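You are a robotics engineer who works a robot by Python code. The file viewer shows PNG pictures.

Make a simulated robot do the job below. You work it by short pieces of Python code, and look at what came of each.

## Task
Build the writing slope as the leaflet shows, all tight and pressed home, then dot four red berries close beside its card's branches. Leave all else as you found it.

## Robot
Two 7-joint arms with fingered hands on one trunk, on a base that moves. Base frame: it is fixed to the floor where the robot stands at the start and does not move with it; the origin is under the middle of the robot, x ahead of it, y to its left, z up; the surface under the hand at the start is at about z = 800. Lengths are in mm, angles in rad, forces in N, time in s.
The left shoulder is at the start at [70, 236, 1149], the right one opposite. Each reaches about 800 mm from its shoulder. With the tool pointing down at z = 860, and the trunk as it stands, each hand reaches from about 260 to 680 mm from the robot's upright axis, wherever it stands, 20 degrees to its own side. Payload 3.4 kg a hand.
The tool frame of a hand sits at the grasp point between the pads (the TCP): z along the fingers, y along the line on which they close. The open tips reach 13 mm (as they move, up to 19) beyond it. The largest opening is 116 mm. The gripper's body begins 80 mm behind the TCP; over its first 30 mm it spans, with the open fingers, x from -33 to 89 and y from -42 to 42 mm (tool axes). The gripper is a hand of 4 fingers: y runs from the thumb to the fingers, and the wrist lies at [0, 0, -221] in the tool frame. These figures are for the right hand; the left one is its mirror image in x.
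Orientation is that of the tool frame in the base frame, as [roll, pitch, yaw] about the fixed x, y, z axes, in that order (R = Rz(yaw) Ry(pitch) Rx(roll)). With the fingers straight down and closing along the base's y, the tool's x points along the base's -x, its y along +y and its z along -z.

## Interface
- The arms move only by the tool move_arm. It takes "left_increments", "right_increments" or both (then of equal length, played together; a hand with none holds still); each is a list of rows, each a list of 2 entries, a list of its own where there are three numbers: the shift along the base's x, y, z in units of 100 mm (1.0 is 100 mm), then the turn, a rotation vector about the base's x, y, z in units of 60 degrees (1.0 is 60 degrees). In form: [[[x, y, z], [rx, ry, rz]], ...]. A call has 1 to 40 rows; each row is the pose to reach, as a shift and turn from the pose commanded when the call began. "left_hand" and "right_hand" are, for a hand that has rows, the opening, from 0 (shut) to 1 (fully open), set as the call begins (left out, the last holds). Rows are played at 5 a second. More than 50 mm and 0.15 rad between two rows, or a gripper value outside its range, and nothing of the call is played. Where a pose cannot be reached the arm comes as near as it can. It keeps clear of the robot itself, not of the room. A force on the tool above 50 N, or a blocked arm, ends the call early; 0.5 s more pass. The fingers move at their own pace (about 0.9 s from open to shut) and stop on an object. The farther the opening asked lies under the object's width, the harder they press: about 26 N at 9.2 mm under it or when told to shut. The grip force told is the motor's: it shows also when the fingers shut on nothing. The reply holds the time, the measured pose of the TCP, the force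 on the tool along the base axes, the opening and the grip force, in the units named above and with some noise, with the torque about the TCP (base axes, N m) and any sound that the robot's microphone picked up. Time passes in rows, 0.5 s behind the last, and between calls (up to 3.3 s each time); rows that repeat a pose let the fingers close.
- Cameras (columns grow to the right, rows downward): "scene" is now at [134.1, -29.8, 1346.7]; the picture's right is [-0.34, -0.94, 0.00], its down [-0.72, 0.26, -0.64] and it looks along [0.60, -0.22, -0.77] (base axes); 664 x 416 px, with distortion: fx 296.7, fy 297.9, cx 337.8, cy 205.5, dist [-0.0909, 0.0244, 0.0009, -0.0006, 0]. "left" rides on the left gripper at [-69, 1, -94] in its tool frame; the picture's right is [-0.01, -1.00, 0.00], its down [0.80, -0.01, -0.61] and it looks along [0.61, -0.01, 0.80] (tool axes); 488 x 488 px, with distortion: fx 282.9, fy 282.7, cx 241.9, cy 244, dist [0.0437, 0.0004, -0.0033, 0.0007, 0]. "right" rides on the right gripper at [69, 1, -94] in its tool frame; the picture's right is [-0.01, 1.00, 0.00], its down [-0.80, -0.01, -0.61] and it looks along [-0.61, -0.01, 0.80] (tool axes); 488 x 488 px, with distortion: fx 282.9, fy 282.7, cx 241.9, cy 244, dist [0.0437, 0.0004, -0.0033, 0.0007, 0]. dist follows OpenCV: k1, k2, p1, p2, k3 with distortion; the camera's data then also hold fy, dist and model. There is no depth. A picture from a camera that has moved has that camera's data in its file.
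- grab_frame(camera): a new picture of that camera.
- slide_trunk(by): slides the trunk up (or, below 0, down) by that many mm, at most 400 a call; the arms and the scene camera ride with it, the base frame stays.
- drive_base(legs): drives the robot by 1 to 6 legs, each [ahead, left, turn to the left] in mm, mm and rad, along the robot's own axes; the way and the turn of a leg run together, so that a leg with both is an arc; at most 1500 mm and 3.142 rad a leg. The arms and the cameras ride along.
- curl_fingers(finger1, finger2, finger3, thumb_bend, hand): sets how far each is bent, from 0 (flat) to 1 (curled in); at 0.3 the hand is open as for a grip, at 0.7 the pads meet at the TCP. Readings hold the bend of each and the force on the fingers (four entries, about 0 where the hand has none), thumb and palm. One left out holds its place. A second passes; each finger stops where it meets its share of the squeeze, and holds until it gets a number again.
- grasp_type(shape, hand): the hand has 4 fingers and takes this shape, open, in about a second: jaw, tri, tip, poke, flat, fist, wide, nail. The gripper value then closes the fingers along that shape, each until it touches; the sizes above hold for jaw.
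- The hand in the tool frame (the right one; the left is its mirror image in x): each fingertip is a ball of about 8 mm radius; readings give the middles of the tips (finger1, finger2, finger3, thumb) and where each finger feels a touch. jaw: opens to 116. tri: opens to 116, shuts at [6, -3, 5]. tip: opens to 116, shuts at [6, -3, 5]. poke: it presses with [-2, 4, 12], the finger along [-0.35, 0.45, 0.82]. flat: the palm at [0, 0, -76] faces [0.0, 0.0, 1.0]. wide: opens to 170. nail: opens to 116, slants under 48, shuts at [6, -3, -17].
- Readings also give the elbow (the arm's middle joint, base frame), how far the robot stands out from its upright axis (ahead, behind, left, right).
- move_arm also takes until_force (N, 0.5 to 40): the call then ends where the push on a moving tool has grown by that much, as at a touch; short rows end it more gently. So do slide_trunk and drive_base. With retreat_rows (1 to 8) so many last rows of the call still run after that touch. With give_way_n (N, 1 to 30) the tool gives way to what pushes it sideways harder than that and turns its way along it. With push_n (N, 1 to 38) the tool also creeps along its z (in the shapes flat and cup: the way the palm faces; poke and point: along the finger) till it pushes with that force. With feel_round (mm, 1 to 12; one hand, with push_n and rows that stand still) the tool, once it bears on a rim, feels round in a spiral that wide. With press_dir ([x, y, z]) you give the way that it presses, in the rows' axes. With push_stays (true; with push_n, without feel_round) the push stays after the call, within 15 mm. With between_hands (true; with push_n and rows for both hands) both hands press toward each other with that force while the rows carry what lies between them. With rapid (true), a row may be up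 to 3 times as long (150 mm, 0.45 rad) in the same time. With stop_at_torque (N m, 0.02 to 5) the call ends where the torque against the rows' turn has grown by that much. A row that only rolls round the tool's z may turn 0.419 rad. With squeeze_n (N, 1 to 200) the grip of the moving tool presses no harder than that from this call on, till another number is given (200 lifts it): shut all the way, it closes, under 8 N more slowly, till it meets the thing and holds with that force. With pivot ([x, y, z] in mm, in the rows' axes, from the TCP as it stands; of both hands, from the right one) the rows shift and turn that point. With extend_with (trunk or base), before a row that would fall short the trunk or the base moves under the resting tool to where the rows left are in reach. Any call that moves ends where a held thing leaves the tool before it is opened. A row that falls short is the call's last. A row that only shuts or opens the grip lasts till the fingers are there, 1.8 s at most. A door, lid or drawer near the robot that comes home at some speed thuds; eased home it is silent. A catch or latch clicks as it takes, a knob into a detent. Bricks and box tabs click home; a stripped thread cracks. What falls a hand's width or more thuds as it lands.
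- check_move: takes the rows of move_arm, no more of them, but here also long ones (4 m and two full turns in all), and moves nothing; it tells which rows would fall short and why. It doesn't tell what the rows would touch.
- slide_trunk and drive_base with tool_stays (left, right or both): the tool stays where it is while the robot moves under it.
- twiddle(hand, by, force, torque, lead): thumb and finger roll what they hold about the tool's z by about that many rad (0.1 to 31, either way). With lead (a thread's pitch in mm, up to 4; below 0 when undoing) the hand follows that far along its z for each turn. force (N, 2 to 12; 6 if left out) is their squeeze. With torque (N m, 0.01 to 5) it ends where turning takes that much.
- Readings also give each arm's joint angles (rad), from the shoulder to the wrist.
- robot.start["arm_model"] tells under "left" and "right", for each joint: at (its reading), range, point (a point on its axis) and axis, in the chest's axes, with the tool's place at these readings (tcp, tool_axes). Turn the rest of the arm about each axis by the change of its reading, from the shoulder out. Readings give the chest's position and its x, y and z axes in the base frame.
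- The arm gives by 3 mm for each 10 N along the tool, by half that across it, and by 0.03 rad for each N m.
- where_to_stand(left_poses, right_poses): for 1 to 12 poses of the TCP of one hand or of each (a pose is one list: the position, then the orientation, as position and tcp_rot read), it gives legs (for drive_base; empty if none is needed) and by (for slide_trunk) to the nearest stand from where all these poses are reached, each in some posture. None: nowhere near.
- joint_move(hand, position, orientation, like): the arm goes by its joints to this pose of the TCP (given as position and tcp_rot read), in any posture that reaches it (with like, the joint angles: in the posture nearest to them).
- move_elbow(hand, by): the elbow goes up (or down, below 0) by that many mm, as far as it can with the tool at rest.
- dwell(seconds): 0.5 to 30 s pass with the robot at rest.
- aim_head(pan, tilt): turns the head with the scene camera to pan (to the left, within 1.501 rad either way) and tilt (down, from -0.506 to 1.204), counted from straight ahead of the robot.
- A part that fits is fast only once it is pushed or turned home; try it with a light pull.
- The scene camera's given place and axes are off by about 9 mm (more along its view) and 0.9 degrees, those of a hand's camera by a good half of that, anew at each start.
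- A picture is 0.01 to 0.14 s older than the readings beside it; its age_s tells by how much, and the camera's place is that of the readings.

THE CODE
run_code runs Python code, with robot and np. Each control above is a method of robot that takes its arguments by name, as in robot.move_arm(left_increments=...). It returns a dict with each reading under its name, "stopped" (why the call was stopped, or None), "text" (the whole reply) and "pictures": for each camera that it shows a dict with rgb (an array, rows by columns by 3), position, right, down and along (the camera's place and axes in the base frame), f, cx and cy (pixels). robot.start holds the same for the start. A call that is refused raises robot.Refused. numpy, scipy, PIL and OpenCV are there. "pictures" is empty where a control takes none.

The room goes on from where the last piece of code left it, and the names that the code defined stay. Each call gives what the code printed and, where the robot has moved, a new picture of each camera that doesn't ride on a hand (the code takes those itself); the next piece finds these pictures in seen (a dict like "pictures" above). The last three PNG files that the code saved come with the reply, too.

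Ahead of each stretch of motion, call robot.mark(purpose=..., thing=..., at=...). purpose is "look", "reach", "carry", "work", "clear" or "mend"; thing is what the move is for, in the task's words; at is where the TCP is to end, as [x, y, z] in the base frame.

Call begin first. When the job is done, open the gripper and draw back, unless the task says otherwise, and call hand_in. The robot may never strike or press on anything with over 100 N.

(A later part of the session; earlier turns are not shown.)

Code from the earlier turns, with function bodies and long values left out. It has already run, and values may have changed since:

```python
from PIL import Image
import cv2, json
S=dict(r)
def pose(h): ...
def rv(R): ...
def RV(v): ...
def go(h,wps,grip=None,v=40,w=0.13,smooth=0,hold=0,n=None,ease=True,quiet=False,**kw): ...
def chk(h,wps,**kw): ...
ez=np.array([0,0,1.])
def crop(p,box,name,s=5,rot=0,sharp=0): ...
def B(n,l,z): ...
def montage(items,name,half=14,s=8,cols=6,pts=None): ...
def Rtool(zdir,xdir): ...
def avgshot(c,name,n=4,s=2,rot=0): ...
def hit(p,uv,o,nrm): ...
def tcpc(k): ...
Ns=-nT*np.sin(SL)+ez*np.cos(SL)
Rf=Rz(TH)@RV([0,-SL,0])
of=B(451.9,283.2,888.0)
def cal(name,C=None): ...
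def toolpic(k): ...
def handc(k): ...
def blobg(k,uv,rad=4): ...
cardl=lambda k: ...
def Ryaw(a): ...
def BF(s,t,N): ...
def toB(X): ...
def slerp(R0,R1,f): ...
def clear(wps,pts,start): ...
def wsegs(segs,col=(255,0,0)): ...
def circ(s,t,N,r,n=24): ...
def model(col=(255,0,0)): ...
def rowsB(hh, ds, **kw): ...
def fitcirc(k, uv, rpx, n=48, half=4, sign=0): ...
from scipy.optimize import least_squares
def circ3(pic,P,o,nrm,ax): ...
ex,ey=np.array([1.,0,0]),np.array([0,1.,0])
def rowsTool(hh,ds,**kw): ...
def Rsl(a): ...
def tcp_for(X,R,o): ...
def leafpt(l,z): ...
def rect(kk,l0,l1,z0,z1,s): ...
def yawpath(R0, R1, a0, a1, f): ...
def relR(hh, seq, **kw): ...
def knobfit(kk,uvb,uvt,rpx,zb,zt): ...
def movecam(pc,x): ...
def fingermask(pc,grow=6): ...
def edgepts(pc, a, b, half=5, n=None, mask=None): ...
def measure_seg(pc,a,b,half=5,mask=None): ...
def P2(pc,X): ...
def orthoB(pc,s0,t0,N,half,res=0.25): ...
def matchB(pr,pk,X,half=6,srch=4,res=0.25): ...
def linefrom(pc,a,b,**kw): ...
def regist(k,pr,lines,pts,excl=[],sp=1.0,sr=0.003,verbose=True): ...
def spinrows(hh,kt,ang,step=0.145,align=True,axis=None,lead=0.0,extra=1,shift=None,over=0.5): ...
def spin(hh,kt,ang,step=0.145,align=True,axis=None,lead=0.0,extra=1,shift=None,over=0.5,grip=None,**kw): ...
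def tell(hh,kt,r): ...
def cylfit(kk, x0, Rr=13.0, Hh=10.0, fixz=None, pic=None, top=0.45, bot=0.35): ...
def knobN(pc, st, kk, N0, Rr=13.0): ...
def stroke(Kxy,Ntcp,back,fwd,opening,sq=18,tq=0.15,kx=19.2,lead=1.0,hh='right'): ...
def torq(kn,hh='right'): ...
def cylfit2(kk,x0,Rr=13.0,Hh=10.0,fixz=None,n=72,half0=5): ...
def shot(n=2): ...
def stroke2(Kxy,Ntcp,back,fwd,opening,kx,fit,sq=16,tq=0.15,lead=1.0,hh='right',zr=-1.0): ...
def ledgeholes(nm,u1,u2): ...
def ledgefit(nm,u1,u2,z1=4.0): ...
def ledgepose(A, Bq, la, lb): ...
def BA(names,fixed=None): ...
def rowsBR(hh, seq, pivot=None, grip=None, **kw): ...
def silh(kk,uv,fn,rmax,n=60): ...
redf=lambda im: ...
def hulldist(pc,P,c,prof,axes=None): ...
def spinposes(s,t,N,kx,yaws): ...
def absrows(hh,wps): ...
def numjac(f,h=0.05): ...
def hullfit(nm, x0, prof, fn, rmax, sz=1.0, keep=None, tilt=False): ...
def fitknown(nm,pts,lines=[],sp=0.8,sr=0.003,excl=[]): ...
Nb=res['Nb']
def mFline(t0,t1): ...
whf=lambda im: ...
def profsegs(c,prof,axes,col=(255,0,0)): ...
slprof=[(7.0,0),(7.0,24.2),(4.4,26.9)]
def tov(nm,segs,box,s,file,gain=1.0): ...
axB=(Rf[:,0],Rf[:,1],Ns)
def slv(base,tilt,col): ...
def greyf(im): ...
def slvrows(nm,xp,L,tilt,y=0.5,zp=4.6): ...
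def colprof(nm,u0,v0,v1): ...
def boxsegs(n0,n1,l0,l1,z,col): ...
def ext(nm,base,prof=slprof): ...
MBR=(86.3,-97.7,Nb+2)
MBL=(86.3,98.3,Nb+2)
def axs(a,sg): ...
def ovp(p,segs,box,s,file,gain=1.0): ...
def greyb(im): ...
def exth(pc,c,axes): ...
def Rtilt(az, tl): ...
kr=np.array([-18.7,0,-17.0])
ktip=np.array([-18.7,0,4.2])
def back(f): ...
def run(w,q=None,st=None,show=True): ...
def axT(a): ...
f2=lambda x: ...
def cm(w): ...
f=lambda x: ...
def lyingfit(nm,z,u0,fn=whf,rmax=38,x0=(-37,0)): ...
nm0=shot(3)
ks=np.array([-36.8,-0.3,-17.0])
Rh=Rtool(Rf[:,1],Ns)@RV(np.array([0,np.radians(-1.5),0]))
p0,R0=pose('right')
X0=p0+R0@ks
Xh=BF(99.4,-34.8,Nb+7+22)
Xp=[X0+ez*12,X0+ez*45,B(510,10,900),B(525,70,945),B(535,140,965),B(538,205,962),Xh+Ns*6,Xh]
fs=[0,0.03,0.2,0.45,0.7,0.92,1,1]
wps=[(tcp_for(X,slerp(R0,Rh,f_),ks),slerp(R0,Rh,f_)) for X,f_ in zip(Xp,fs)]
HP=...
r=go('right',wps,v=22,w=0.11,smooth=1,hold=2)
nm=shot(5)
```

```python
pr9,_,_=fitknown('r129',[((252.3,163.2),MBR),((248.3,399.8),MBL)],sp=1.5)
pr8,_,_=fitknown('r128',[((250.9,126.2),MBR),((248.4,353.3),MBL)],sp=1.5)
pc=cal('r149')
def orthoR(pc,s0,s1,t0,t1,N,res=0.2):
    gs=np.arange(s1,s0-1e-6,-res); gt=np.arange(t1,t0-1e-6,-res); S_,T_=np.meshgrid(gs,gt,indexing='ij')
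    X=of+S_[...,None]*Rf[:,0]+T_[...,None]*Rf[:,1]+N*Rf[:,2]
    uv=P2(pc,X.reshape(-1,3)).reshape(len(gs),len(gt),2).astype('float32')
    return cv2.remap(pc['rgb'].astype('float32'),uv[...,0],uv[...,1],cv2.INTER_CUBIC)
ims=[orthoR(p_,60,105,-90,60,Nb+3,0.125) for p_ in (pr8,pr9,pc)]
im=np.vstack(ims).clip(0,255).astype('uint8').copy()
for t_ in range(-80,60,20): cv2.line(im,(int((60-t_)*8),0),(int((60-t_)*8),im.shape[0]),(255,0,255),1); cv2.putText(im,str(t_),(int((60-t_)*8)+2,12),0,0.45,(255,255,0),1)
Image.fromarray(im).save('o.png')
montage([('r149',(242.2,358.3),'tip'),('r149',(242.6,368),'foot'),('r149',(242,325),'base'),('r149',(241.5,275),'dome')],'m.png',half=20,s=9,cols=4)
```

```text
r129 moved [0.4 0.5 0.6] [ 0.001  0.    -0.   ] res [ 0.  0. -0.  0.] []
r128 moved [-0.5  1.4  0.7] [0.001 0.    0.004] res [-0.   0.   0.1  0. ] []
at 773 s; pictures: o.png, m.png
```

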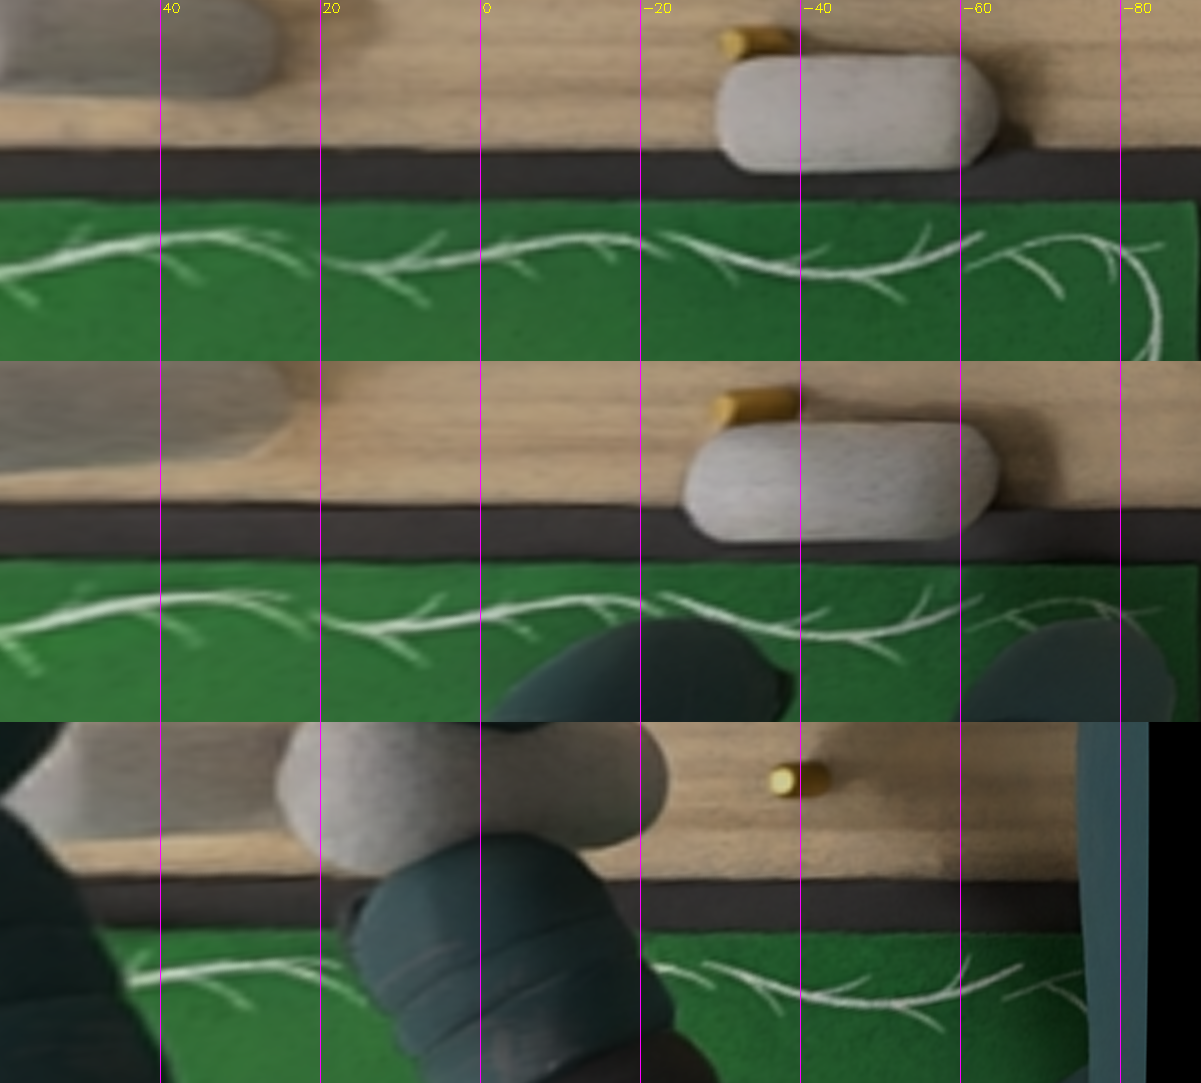

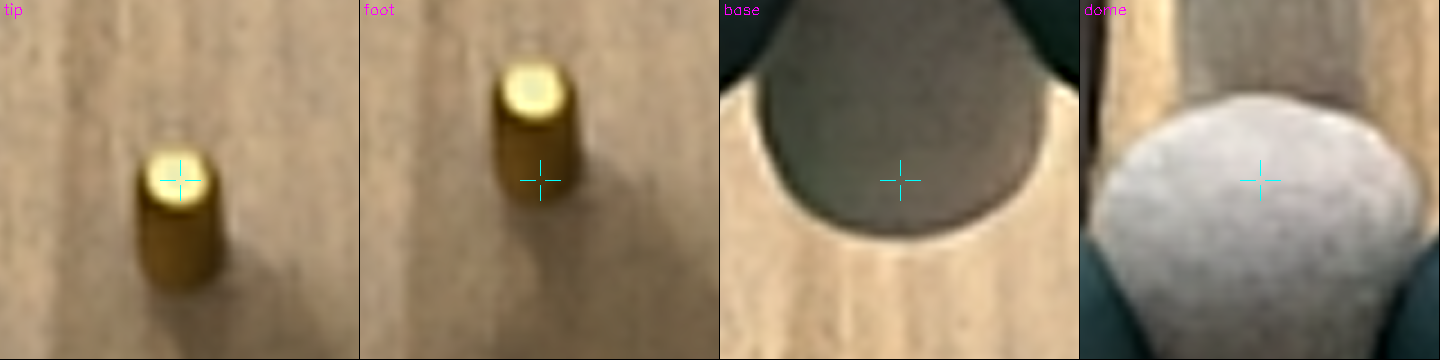

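```python
REFO=orthoR(pr8,55,82,-90,60,Nb+3,0.125)
def wn(a): 
    g=a[...,0]+a[...,2]; return g-cv2.GaussianBlur(g,(0,0),14)
def greenmask(a): return ((a[...,1]>1.25*a[...,2])&(a[...,1]>1.25*a[...,0])).astype('uint8')
def branchpts(pc,ts,srch=8.0,hw=7):
    O=orthoR(pc,55-3,82+3,-90-srch,60+srch,Nb+3,0.125); W=wn(O).astype('float32'); Wr=wn(REFO).astype('float32'); out=[]
    gm=cv2.morphologyEx(greenmask(O),cv2.MORPH_CLOSE,np.ones((25,25),'uint8'))
    for t_ in ts:
        c=int(round((60-t_)*8)); r0,r1=int((82-79)*8),int((82-66)*8)
        tm=Wr[r0:r1,c-hw*8:c+hw*8]; m=int(srch*8)
        reg=W[r0:r1+48,c-hw*8:c+hw*8+2*m]
        cc=cv2.matchTemplate(reg,tm,cv2.TM_CCOEFF_NORMED); _,mx,_,(j,i)=cv2.minMaxLoc(cc)
        dt=-(j-m)/8; ds=-(i-24)/8
        frac=gm[r0+i:r1+i,c-hw*8+j:c+hw*8+j].mean()
        u=P2(pc,BF(72.5+ds,t_+dt,Nb+3))[0]
        print(t_,'cc %.2f'%mx,'ds',ds,'dt',dt,'green %.2f'%frac)
        if mx>0.7 and frac>0.85: out.append((tuple(u),(72.5,t_,Nb+3)))
    return out
bp_=branchpts(pc,(-62,-55,-48,-38,-31,30,35,40))
for sr in (0.002,0.006,0.02):
    q,pt,Rt=fitknown('r149',bp_,sp=8,sr=sr)
    tip=hit(q,(241.9,358.3),BF(0,0,Nb+7),Ns); foot=hit(q,(242.5,370.6),BF(0,0,Nb),Ns)
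    print(sr,'tip',toB(tip).round(1),'foot near edge',toB(foot).round(1),'tip in tool',(Rt.T@(tip-pt)).round(1),'sleeve base',toB(pt+Rt@np.array([-36.8,-0.35,-14.2])).round(1),'axis',(Rf.T@Rt[:,0]).round(3))
tp=toolpic('r149')
for x,z in ((-36.8,-14.2),(-36.1,-14.7),(-37.5,-13.7)):
    c=np.array([x,-0.35,z]); X=np.array(profsegs(c,slprof,(ey,ez,ex))[0][1]); uv=P2(tp,X); print(x,z,exth(tp,c,(ey,ez,ex)).round(1),uv[:,0].min().round(1),uv[:,0].max().round(1))
```

```text
-62 cc 0.91 ds -1.125 dt -4.875 green 1.00
-55 cc 0.95 ds -1.0 dt -5.0 green 1.00
-48 cc 0.96 ds -1.0 dt -5.0 green 1.00
-38 cc 0.96 ds -1.0 dt -5.5 green 1.00
-31 cc 0.97 ds -1.0 dt -5.5 green 1.00
30 cc 0.94 ds -0.875 dt -7.0 green 0.99
35 cc 0.96 ds -0.875 dt -6.875 green 1.00
40 cc 0.96 ds -0.75 dt -6.875 green 1.00
r149 moved [1.7 4.  2.7] [-0.    -0.     0.002] res [ 0.2 -0.  -0.1  0.  -0.1  0.4  0.1 -0.3  0.   0.   0.  -0.2 -0.   0.  -0.2  0.1] []
0.002 tip [ 99.3 -34.5   8.9] foot near edge [ 99.5 -36.8   1.9] tip in tool [-59.2  -0.6 -19.6] sleeve base [ 99.6 -28.5  31.2] axis [0.005 0.028 1.   ]
r149 moved [1.7 4.  2.7] [-0.    -0.     0.002] res [ 0.2 -0.1 -0.1  0.  -0.1  0.4  0.  -0.3  0.   0.   0.1 -0.2  0.   0.  -0.1  0.1] []
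0.006 tip [ 99.3 -34.5   8.9] foot near edge [ 99.5 -36.8   1.9] tip in tool [-59.2  -0.6 -19.6] sleeve base [ 99.6 -28.5  31.2] axis [0.005 0.028 1.   ]
r149 moved [1.7 4.  2.7] [-0.    -0.001  0.002] res [ 0.2 -0.1 -0.1  0.  -0.1  0.4  0.  -0.3  0.   0.   0.1 -0.2  0.1  0.  -0.1  0.2] []
0.02 tip [ 99.3 -34.5   8.9] foot near edge [ 99.5 -36.8   1.9] tip in tool [-59.2  -0.6 -19.6] sleeve base [ 99.6 -28.5  31.2] axis [0.004 0.028 1.   ]
-36.8 -14.2 [265.3 332.2] 225.8 258.1
-36.1 -14.7 [264.9 332.2] 225.7 258.2
-37.5 -13.7 [265.8 332.2] 225.9 258.0
at 773 s; pictures: none, as the robot has not moved
```

```python
ks=np.array([-36.8,-0.35,-14.0])
D=np.array([-0.3,-6.2,-19.0]); fr=[0.04,0.14,0.3,0.5,0.7,0.86,0.96,1,1]
r=rowsBR('right',[tuple(D*np.array([min(1,f_*1.3),min(1,f_*1.3),f_])) for f_ in fr],pivot=ks)
print(S['right_touch'])
nm=shot(5); print(nm); crop(cal(nm),(180,250,310,380),'c.png',s=7)
print(colprof(nm,242,261,269),'\n   ',colprof(nm,242,327,336))
bp_=branchpts(cal(nm),(-62,-55,-48,-38,-31,28,33,38))
q,pt,Rt=fitknown(nm,bp_,sp=8,sr=0.004); print('sleeve base',toB(pt+Rt@ks).round(1),(Rf.T@Rt[:,0]).round(3))
```

```text
t 775 yaw 90 q7 2.653 at [100.5 -37.7  11. ] F [0.1 0.1 0.2] Mk [ 0.009  0.    -0.004] ff [0.0, 3.6, 3.6, 0.1, 0.1, 0.0] open 2.4 None
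[None, [-18.6, 6.4, -17.6], [-19.0, -6.3, -17.6], None]
r150
[(261, (178, 155, 123)), (262, (179, 156, 124)), (263, (178, 156, 124)), (264, (182, 161, 132)), (265, (185, 169, 145)), (266, (180, 170, 154)), (267, (178, 173, 164)), (268, (177, 173, 168))] 
    [(327, (56, 53, 45)), (328, (56, 52, 44)), (329, (56, 52, 44)), (330, (56, 51, 41)), (331, (58, 50, 37)), (332, (57, 46, 26)), (333, (55, 41, 17)), (334, (55, 40, 14)), (335, (53, 38, 14))]
-62 cc 0.92 ds -2.0 dt -3.625 green 1.00
-55 cc 0.93 ds -2.0 dt -3.625 green 1.00
-48 cc 0.94 ds -2.0 dt -3.625 green 1.00
-38 cc 0.53 ds -2.25 dt -7.875 green 0.82
-31 cc 0.31 ds -2.5 dt -8.0 green 0.32
28 cc 0.31 ds -3.0 dt 0.375 green 0.00
33 cc 0.47 ds -2.5 dt -5.25 green 0.00
38 cc 0.58 ds -2.625 dt -6.375 green 0.00
r150 moved [2.  3.6 0. ] [ 0. -0. -0.] res [ 0. -0.  0.  0. -0.  0.] []
sleeve base [100.  -33.9  11.7] [0.003 0.028 1.   ]
at 775 s; pictures: scene, r150.png, c.png
```

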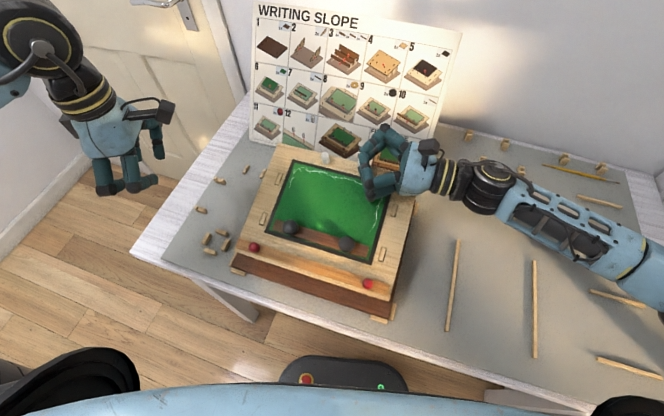

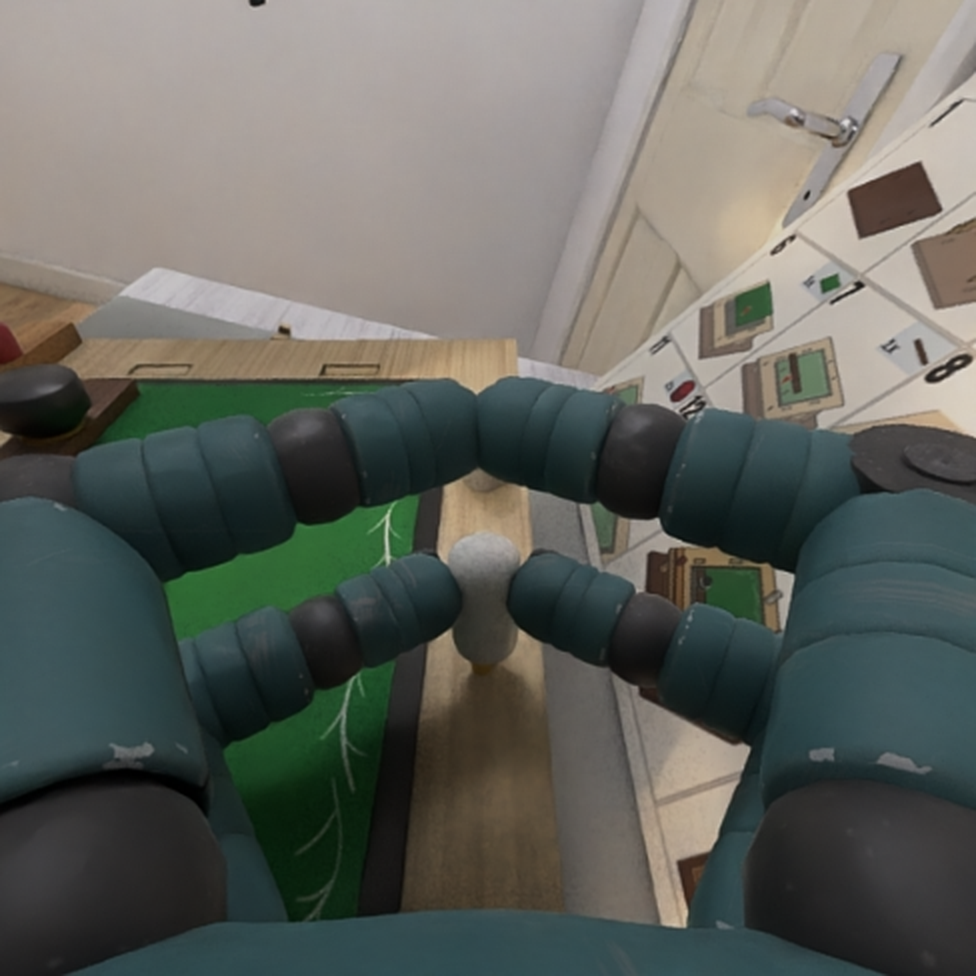

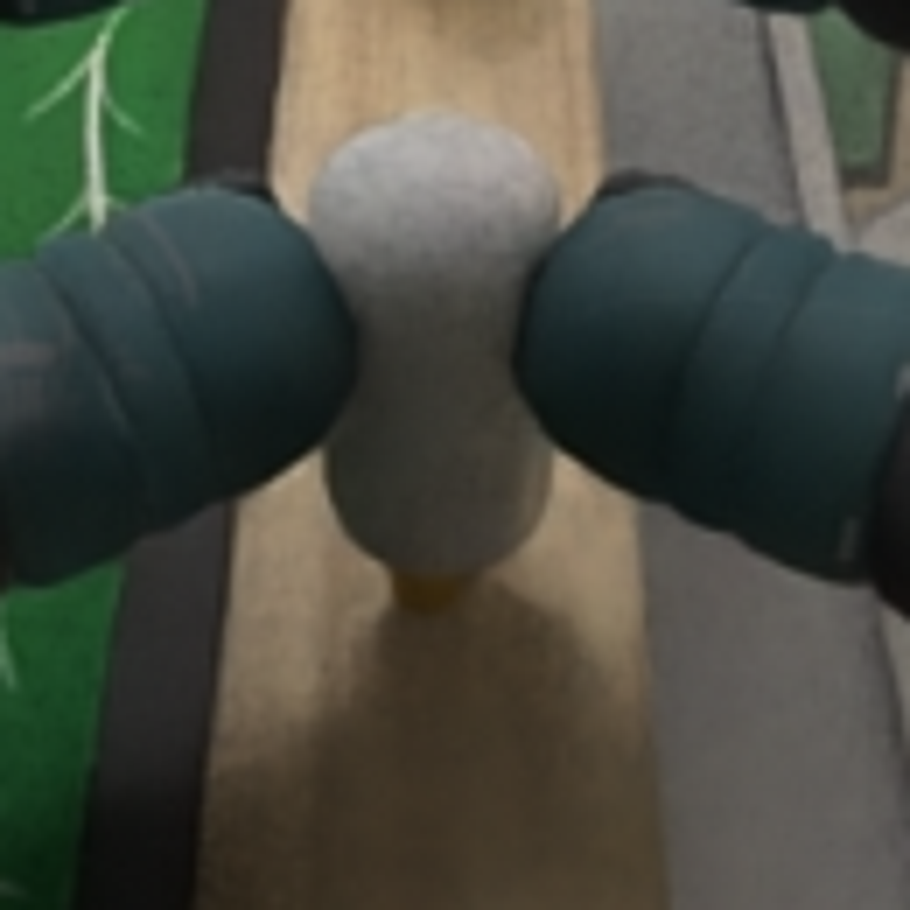

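```python
bp_=branchpts(cal('r150'),(-78,-72,-62,-55,-48,-42),hw=6)+branchpts(cal('r150'),(4,7,10,13),hw=5)
for sr in (0.002,0.01):
    q,pt,Rt=fitknown('r150',bp_,sp=8,sr=sr); print('sleeve base',toB(pt+Rt@ks).round(1),(Rf.T@Rt[:,0]).round(3),'foot',toB(hit(q,(240.9,337.2),BF(0,0,Nb),Ns)).round(1),'far corner',toB(hit(q,(257.8,169.5),BF(0,0,Nb),Ns)).round(1))
print('ref corner',toB(hit(pr8,(222.3,375.2),BF(0,0,Nb),Ns)).round(1))
ovp(q,profsegs(BF(99.3,-34.5,Nb),[(2.5,0),(2.5,6),(1.8,7)],axB,(0,255,255))+profsegs(pt+Rt@ks,slprof,(Rt[:,1],Rt[:,2],Rt[:,0])),(212,258,272,348),11,'o.png',1.7);
```

```text
-78 cc 0.55 ds -2.125 dt -3.375 green 0.77
-72 cc 0.90 ds -2.125 dt -3.5 green 1.00
-62 cc 0.94 ds -2.125 dt -3.375 green 1.00
-55 cc 0.93 ds -2.0 dt -3.625 green 1.00
-48 cc 0.95 ds -2.0 dt -3.625 green 1.00
-42 cc 0.76 ds -1.875 dt -4.75 green 0.90
4 cc 0.95 ds -1.75 dt -4.0 green 1.00
7 cc 0.93 ds -1.75 dt -4.125 green 1.00
10 cc 0.92 ds -1.75 dt -4.125 green 1.00
13 cc 0.92 ds -1.75 dt -4.25 green 1.00
r150 moved [2.4 3.2 0.8] [-0.    -0.     0.004] res [ 0.1 -0.1  0.1  0.5 -0.1 -0.  -0.   0.1  0.2 -2.2 -0.1  0.1 -0.1 -0.  -0.1  0.  -0.  -0.1] []
sleeve base [100.1 -34.2  12.5] [0.003 0.027 1.   ] foot [ 99.6 -36.8   1.9] far corner [114.  139.6   1.9]
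r150 moved [2.5 3.3 0.9] [-0.001 -0.001  0.004] res [ 0.  -0.1  0.   0.5 -0.1 -0.  -0.1  0.1  0.2 -2.2 -0.1  0.1 -0.   0.  -0.   0.   0.  -0.1] []
sleeve base [100.2 -34.2  12.6] [0.002 0.028 1.   ] foot [ 99.6 -36.8   1.9] far corner [113.9 139.5   1.9]
ref corner [112.1 139.8   1.9]
at 775 s; pictures: o.png
```

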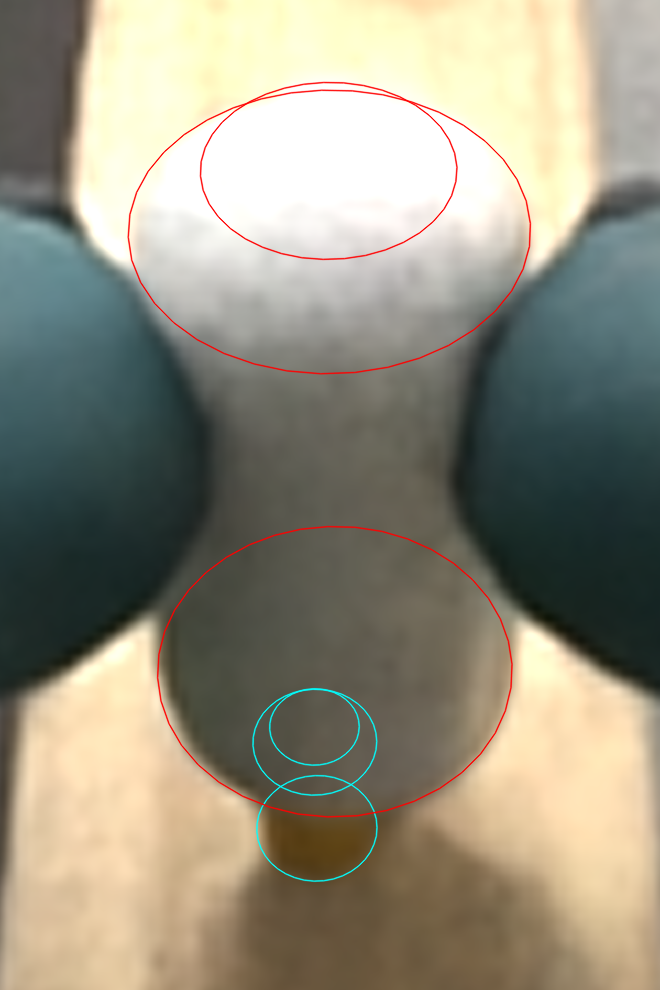

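```python
seq=[(-0.5,-0.3,-0.6),(-0.8,-0.5,-1.4),(-0.8,-0.5,-2.2)]+[(-0.8,-0.5,-2.2-0.55*i) for i in range(1,8)]
r=rowsBR('right',seq,pivot=ks,until_force=1.3)
print(S['right_touch'])
def look150():
    nm=shot(5); print(nm); crop(cal(nm),(180,250,310,380),'c.png',s=7)
    print(colprof(nm,242,261,269),'\n   ',colprof(nm,242,327,336))
    import io,contextlib
    with contextlib.redirect_stdout(io.StringIO()):
        b=branchpts(cal(nm),(-72,-62,-55,-49),hw=6)+branchpts(cal(nm),(1,4,7,10),hw=5)
    q,pt,Rt=fitknown(nm,b,sp=8,sr=0.003); print(len(b),'sleeve base (if unmoved in fingers)',toB(pt+Rt@ks).round(1),(Rf.T@Rt[:,0]).round(3))
    return q,pt,Rt
q,pt,Rt=look150()
```

```text
t 777 yaw 85 q7 2.634 at [ 98.1 -37.1   5.3] F [-0.9  0.2 -0.2] Mk [-0.025 -0.058  0.017] ff [0.1, 0.1, 0.0, 0.0, 0.1, 0.1] open 0.3 None
[None, [-18.6, 6.4, -17.6], [-19.0, -6.3, -17.6], None]
r151
[(261, (168, 154, 136)), (262, (171, 159, 146)), (263, (175, 166, 157)), (264, (180, 173, 168)), (265, (183, 178, 174)), (266, (182, 177, 175)), (267, (179, 174, 172)), (268, (177, 173, 171))] 
    [(327, (45, 34, 22)), (328, (63, 53, 40)), (329, (76, 64, 49)), (330, (88, 76, 59)), (331, (94, 80, 62)), (332, (99, 85, 66)), (333, (104, 89, 69)), (334, (107, 91, 71)), (335, (108, 92, 72))]
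r151 moved [2.4 3.3 2.3] [-0.    -0.     0.004] res [ 0.   0.1  0.2  0.  -0.1 -0.2 -0.1  0.3 -0.1  0.1  0.  -0.3] []
6 sleeve base (if unmoved in fingers) [ 99.1 -35.4   6.4] [0.002 0.028 1.   ]
at 777 s; pictures: scene, r151.png, c.png
```

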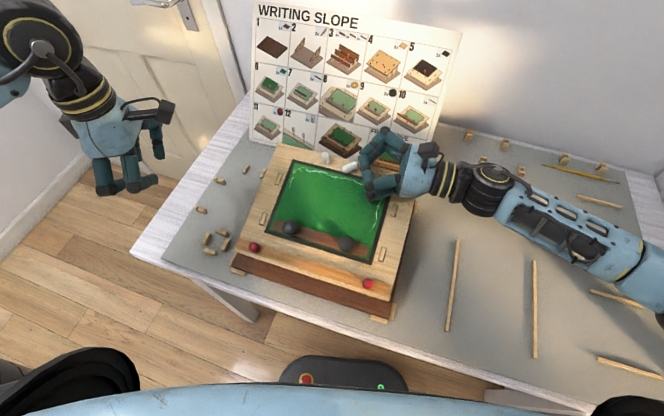

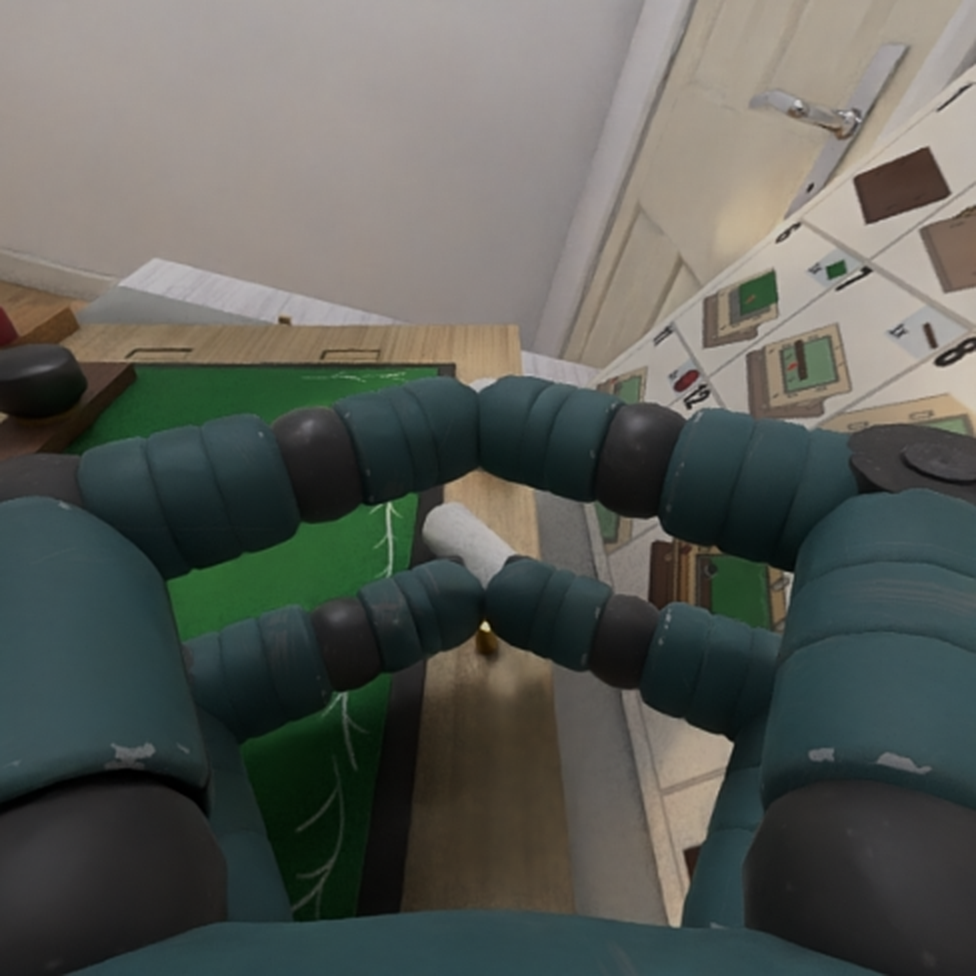

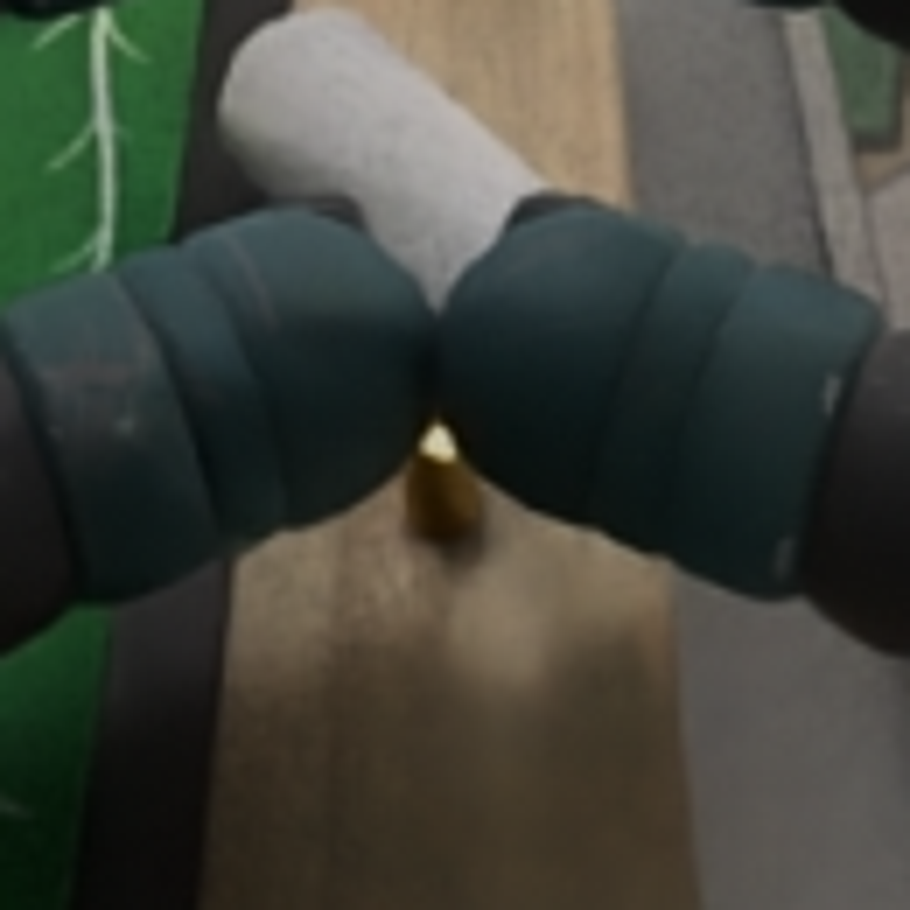

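```python
p0,R0=pose('right')
robot.mark(purpose='mend',thing='tipped white sleeve',at=[float(v) for v in p0+Ns*40])
r=rowsBR('right',[(0,-1,3),(0,-3,10),(0,-3,22),(0,0,34),(0,2,40),(0,2,40)],grip=0.0)
nm=shot(5); print(nm); crop(cal(nm),(170,250,320,400),'c.png',s=6)
avgshot('scene','s72',n=6); crop(cal('s72'),(315,135,395,205),'c2.png',s=11,sharp=0.5)
```

```text
t 779 yaw 85 q7 2.73 at [ 99.5 -19.9  80.6] F [-0.3 -0.  -0. ] Mk [-0.003  0.019 -0.03 ] ff [0.0, 0.0, 0.0, 0.0, 0.1, 0.0] open 0.3 None
r152
at 779 s; pictures: scene, c.png, s72.png, c2.png
```

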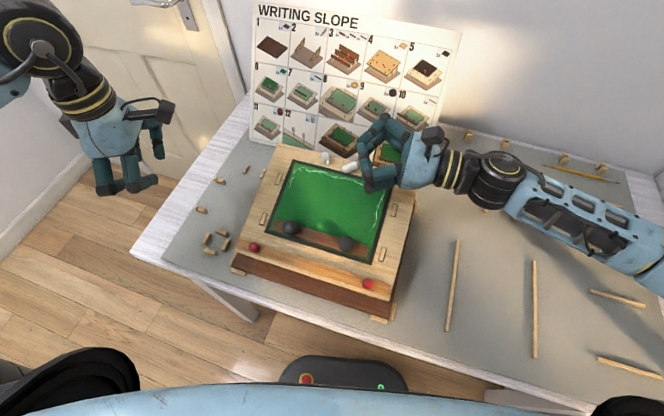

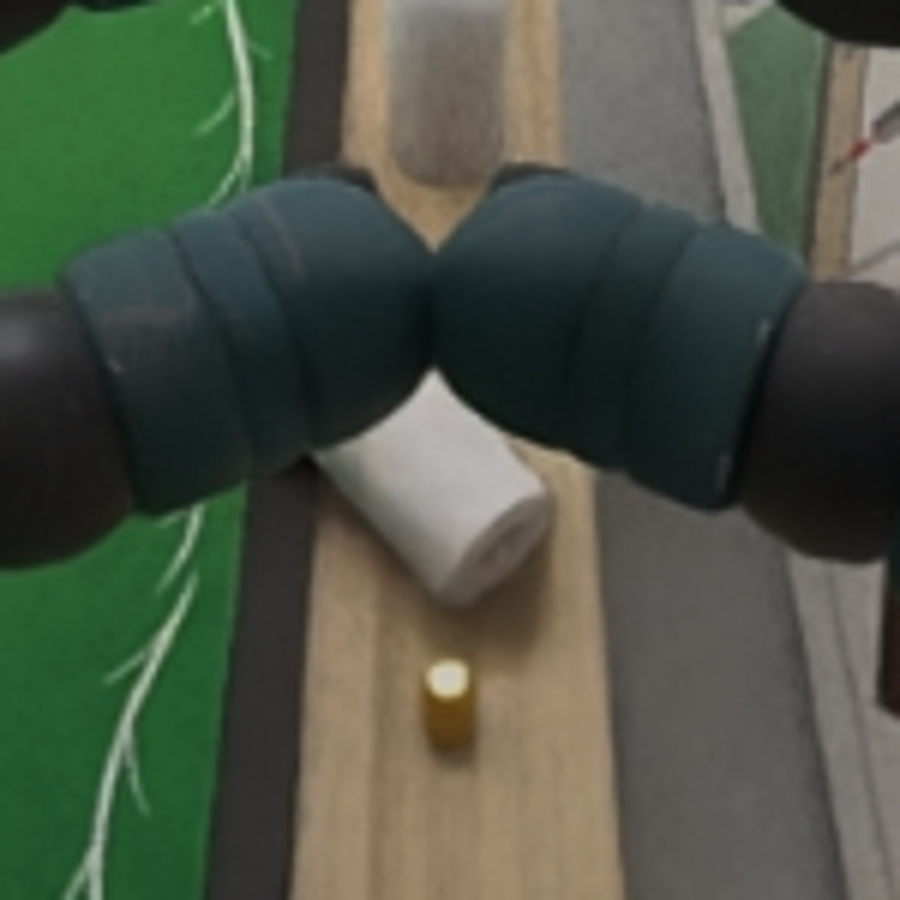

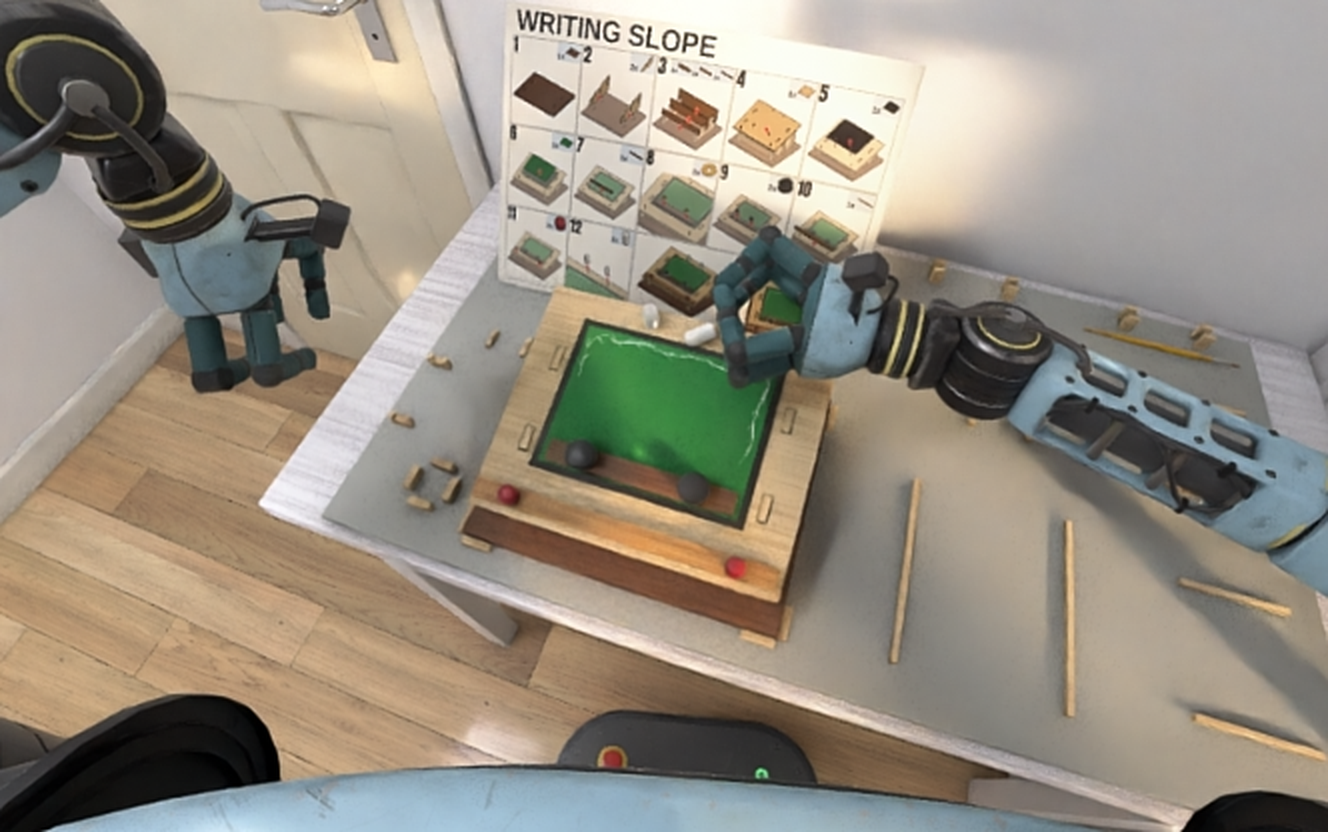

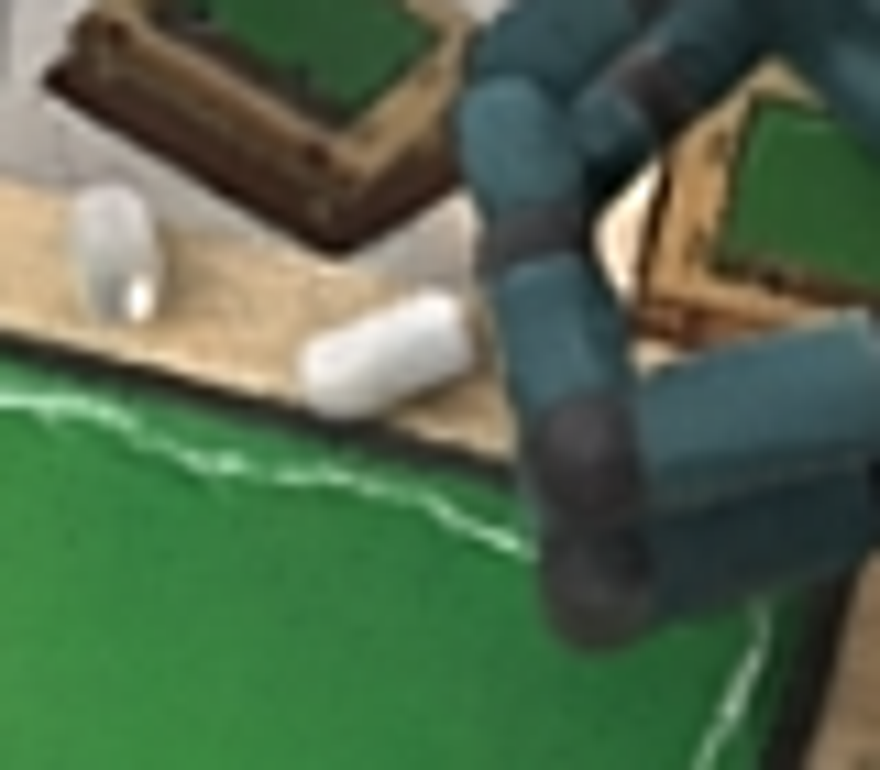

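```python
import io,contextlib
def regB(nm,ts=(-72,-62,-55,-49,-42,-36,-30,1,4,7,10,28,33,38,45,50),sr=0.003):
    with contextlib.redirect_stdout(io.StringIO()):
        b=branchpts(cal(nm),ts,hw=5.5 and 6)
    print('marks',[x[1][1] for x in b])
    return fitknown(nm,b,sp=8,sr=sr)
q,pt,Rt=regB('r152')
P=np.array([(222.5,325.8),(232,337),(242,348.5),(245.5,350.5),(252,347),(261.5,337),(260.5,331),(255,323.5)])
def axB2(a): e3=-(np.cos(a)*Rf[:,0]+np.sin(a)*Rf[:,1]); return (Ns,np.cross(e3,Ns),e3)
f=lambda x:hulldist(q,P,BF(x[0],x[1],Nb+7),slprof,axB2(x[2]*0.01))
s_=least_squares(f,[104,-24,-87],loss='soft_l1',f_scale=0.3,jac=numjac(f)); xs=s_.x; print(xs.round(1),np.degrees(xs[2]*0.01).round(1),s_.fun.round(1))
sg=profsegs(BF(xs[0],xs[1],Nb+7),slprof,axB2(xs[2]*0.01))
a=ovp(q,sg,(195,290,285,380),9,None,1.1)
q1=regB('r151')[0]; b=ovp(q1,sg,(195,240,285,330),9,None,1.1); Image.fromarray(np.hstack([a,b])).save('o.png')
p0,R0=pose('right'); Rold=Rsl(-50)
def backp(f): return RV(rv(Rsl(-90)@tcpc('r136')[1].T)*f)@RV(rv(tcpc('r136')[1]@R0.T)*f)@R0
pre=[(p0+Ns*20,backp(0.33)),(p0+Ns*20,backp(0.66)),(p0,Rsl(-90)),(p0-Ns*30,Rsl(-50))]
for az in (15,25,35,45):
  for tl in (60,70):
    Xd=B(550,-30,816); Rb=Ryaw(az)
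    w2=pre+[(B(545,60,930),Ryaw(0)),(tcp_for(Xd,Rb,kr),Rb),(tcp_for(Xd+ez*50,Rtilt(az,15),ktip),Rtilt(az,15)),(tcp_for(Xd+ez*45,Rtilt(az,40),ktip),Rtilt(az,40)),(tcp_for(Xd+ez*25,Rtilt(az,tl),ktip),Rtilt(az,tl)),(tcp_for(Xd,Rtilt(az,tl),ktip),Rtilt(az,tl)),(tcp_for(Xd+ez*15,Rtilt(az,45),ktip),Rtilt(az,45)),(tcp_for(Xd+ez*30,Rtilt(az-10,20),ktip),Rtilt(az-10,20)),(tcp_for(Xd+ez*60,Rtilt(10,-10),ktip),Rtilt(10,-10)),(tcp_for(BF(99,-35,40),Rtilt(0,tl-75),ktip),Rtilt(0,tl-75))]
    print(az,tl,cm(w2)[:150])
```

```text
marks [-62, -55, -49, -42, -36, -30, 33, 38, 45, 50]
r152 moved [1.9 2.6 0.5] [-0.001 -0.     0.003] res [ 0.1  0.2 -0.1 -0.1 -0.1  0.3  0.  -0.2  0.1 -0.2  0.1 -0.1 -0.  -0.2 -0.   0.2 -0.   0.3 -0.1 -0.1] []
[103.7 -21.8 -90.6] -51.9 [-0.1 -0.1  0.1 -0.   0.4 -0.5  0.6 -0.6]
marks [-72, -62, -55, 1, 4, 7]
r151 moved [2.4 3.2 2.4] [-0.    -0.     0.005] res [ 0.   0.1  0.2  0.  -0.  -0.2 -0.1  0.3 -0.   0.  -0.1 -0.3] []
15 60 right hand would fall short: row 9, 10, 11 (row 9: joint 4, 5 at its end (1 is at the shoulder); short by 12.0 mm and 0.611 rad; another posture of th
15 70 right hand would fall short: row 9, 10, 11 (row 9: joint 4 at its end (1 is at the shoulder); short by 16.0 mm and 1.274 rad; another posture of the a
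25 60 right hand would fall short: row 9, 10, 11 (row 9: joint 4, 5 at its end (1 is at the shoulder); short by 12.0 mm and 0.506 rad; another posture of th
25 70 right hand would fall short: row 9, 10, 11 (row 9: joint 4, 5 at its end (1 is at the shoulder); short by 14.0 mm and 1.187 rad; another posture of th
35 60 right hand would fall short: row 9, 10, 11 (row 9: joint 3, 5 at its end (1 is at the shoulder); short by 6.0 mm and 0.209 rad; another posture of the
35 70 right hand would fall short: row 9, 10, 11 (row 9: joint 3, 4, 5 at its end (1 is at the shoulder); short by 11.0 mm and 0.908 rad; another posture of
45 60 right hand would fall short: row 10, 11 (row 10: joint 3, 5 at its end (1 is at the shoulder); short by 16.0 mm and 0.0 rad; another posture of the ar
45 70 right hand would fall short: row 9, 10, 11 (row 9: joint 3, 5 at its end (1 is at the shoulder); short by 6.0 mm and 0.489 rad; another posture of the
at 779 s; pictures: scene, o.png
```

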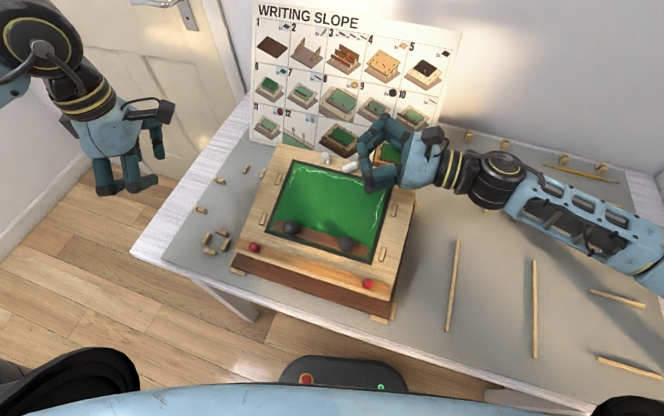

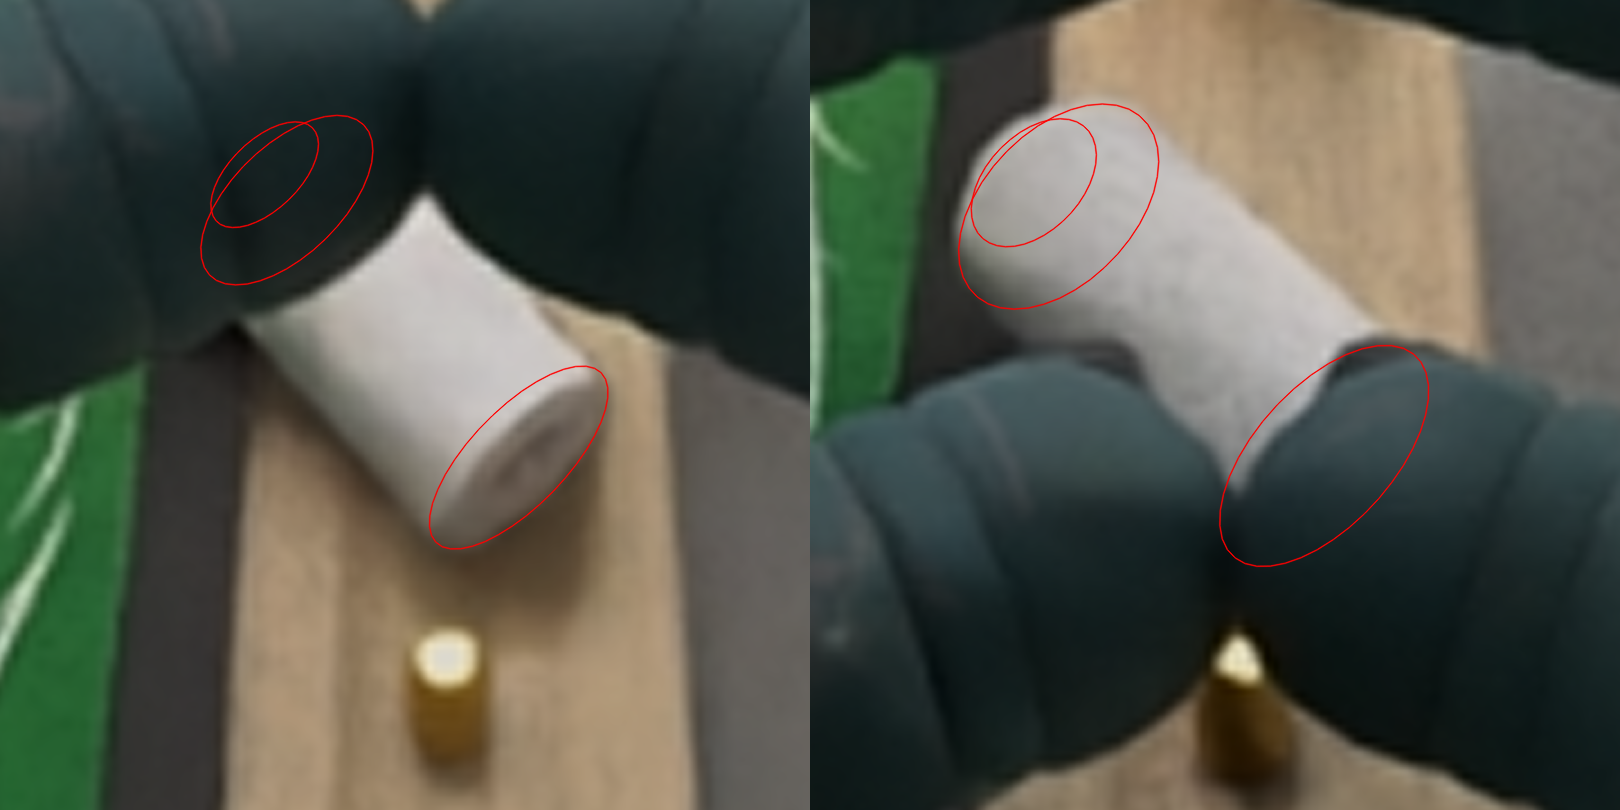

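```python
p0,R0=pose('right'); Rg=Rsl(-52)
kb=np.array([-18.7+9.5,0,-16.0])
pg=tcp_for(BF(103.7,-21.8,Nb+7),Rg,kb)
Rold=tcpc('r136')[1]; wo=rv(Rold@R0.T); print(np.degrees(np.linalg.norm(wo)),(Rf.T@wo).round(2))
def backq(f): return RV(rv(Rg@Rold.T)*f**1.5)@RV(wo*f)@R0
wps=[(BF(97,-25,84),backq(0.2)),(BF(98,-27,84),backq(0.4)),(BF(100,-28,76),backq(0.6)),(BF(104,-28,60),backq(0.8)),(pg+Ns*45,Rg),(pg+Ns*24,Rg)]
HP=[np.array([x,y,z]) for x in (-30,30) for y in (-58,58) for z in (-25,-50)]+[np.array([x,y,-8]) for x in (-25,25) for y in (-22,22)]+[np.array([89,0,-95])]+[np.array([x,y,-123]) for x in (-33,33) for y in (-42,42)]
print(clear(wps,HP,(p0,R0))); run(wps)
r=chk('right',wps+[(pg,Rg)],v=30,w=0.14)
```

```text
175.09692933122906 [ 0.14 -2.13  2.18]
[51, 48, 45, 43, 40, 38, 36, 35, 35, 33, 32, 31, 31, 31, 32, 55, 55, 55, 66, 64, 63, 77, 75, 74, 74, 71, 69, 66, 82, 80, 78, 75, 75, 72, 68, 64, 59, 49, 48, 46, 46, 43, 40, 37, 34, 31, 28, 25]
   [ 1.41  0.74 -1.69  1.58 -0.21  0.91  2.35] [0.02 0.39] [ 454. -185. 1112.] wrist [ 617.   63. 1040.]
   [ 1.56  0.43 -1.71  1.18 -0.47  1.41  2.09] [0.01 0.59] [ 479. -100. 1145.] wrist [ 671.  134. 1107.]
   [ 1.69  0.15 -1.74  0.96 -0.78  1.69  1.66] [0.02 0.32] [ 474.  -24. 1178.] wrist [ 655.  221. 1166.]
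   [ 1.81  0.08 -1.8   1.18 -1.11  1.61  1.26] [0.02 0.31] [ 466.   -9. 1210.] wrist [ 578.  274. 1189.]
   [ 1.86  0.22 -1.83  1.65 -1.56  1.38  0.98] [0.01 0.42] [ 469.  -45. 1222.] wrist [ 491.  254. 1166.]
   [ 1.81  0.21 -1.84  1.63 -1.61  1.35  0.98] [0.   0.61] [ 472.  -43. 1209.] wrist [ 496.  254. 1146.]
29 rows: every row is in reach
right fingertips at the last pose, as now bent (base frame): [[494.0, 355.0, 929.0], [464.0, 377.0, 925.0], [473.0, 389.0, 928.0], [501.0, 363.0, 931.0]]
at 779 s; pictures: scene
```

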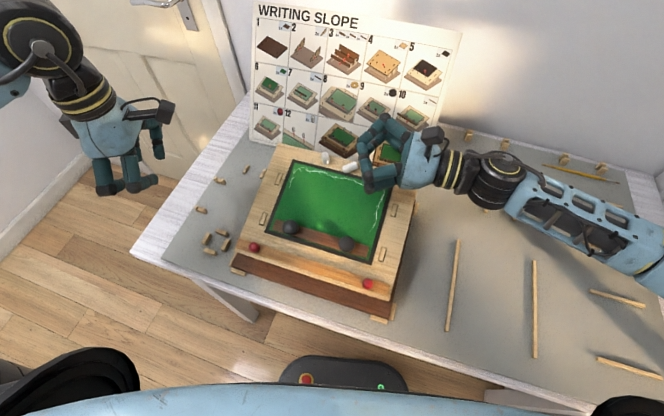

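```python
robot.mark(purpose='mend',thing='tipped white sleeve',at=[float(v) for v in pg])
r=go('right',wps,v=30,w=0.14,grip=0.17,smooth=1,hold=2)
nm=shot(4); print(nm); crop(cal(nm),(170,150,320,300),'c.png',s=6)
```

```text
right p [482.3, 369.8, 935.0] rot [-2.935, -0.161, -0.697] F [-0.3, 0.2, 0.7] M [-0.02, -0.02, -0.01] open 20.0 grip 0.0 
   ff [0.0, 0.0, 0.0, 0.0, 0.1, 0.0] q [1.709, 0.244, -1.716, 1.651, -1.71, 1.464, 0.984] elb [479.6, 60.0, 1182.8]
  > left_mean force: [0.06, 0.02, 0.22]
  > right_mean force: [0.4, -0.05, -0.62]
  > right joints allow a turn about the tool's z of: [2.094, -3.84]
r153
at 785 s; pictures: scene, r153.png, c.png
```

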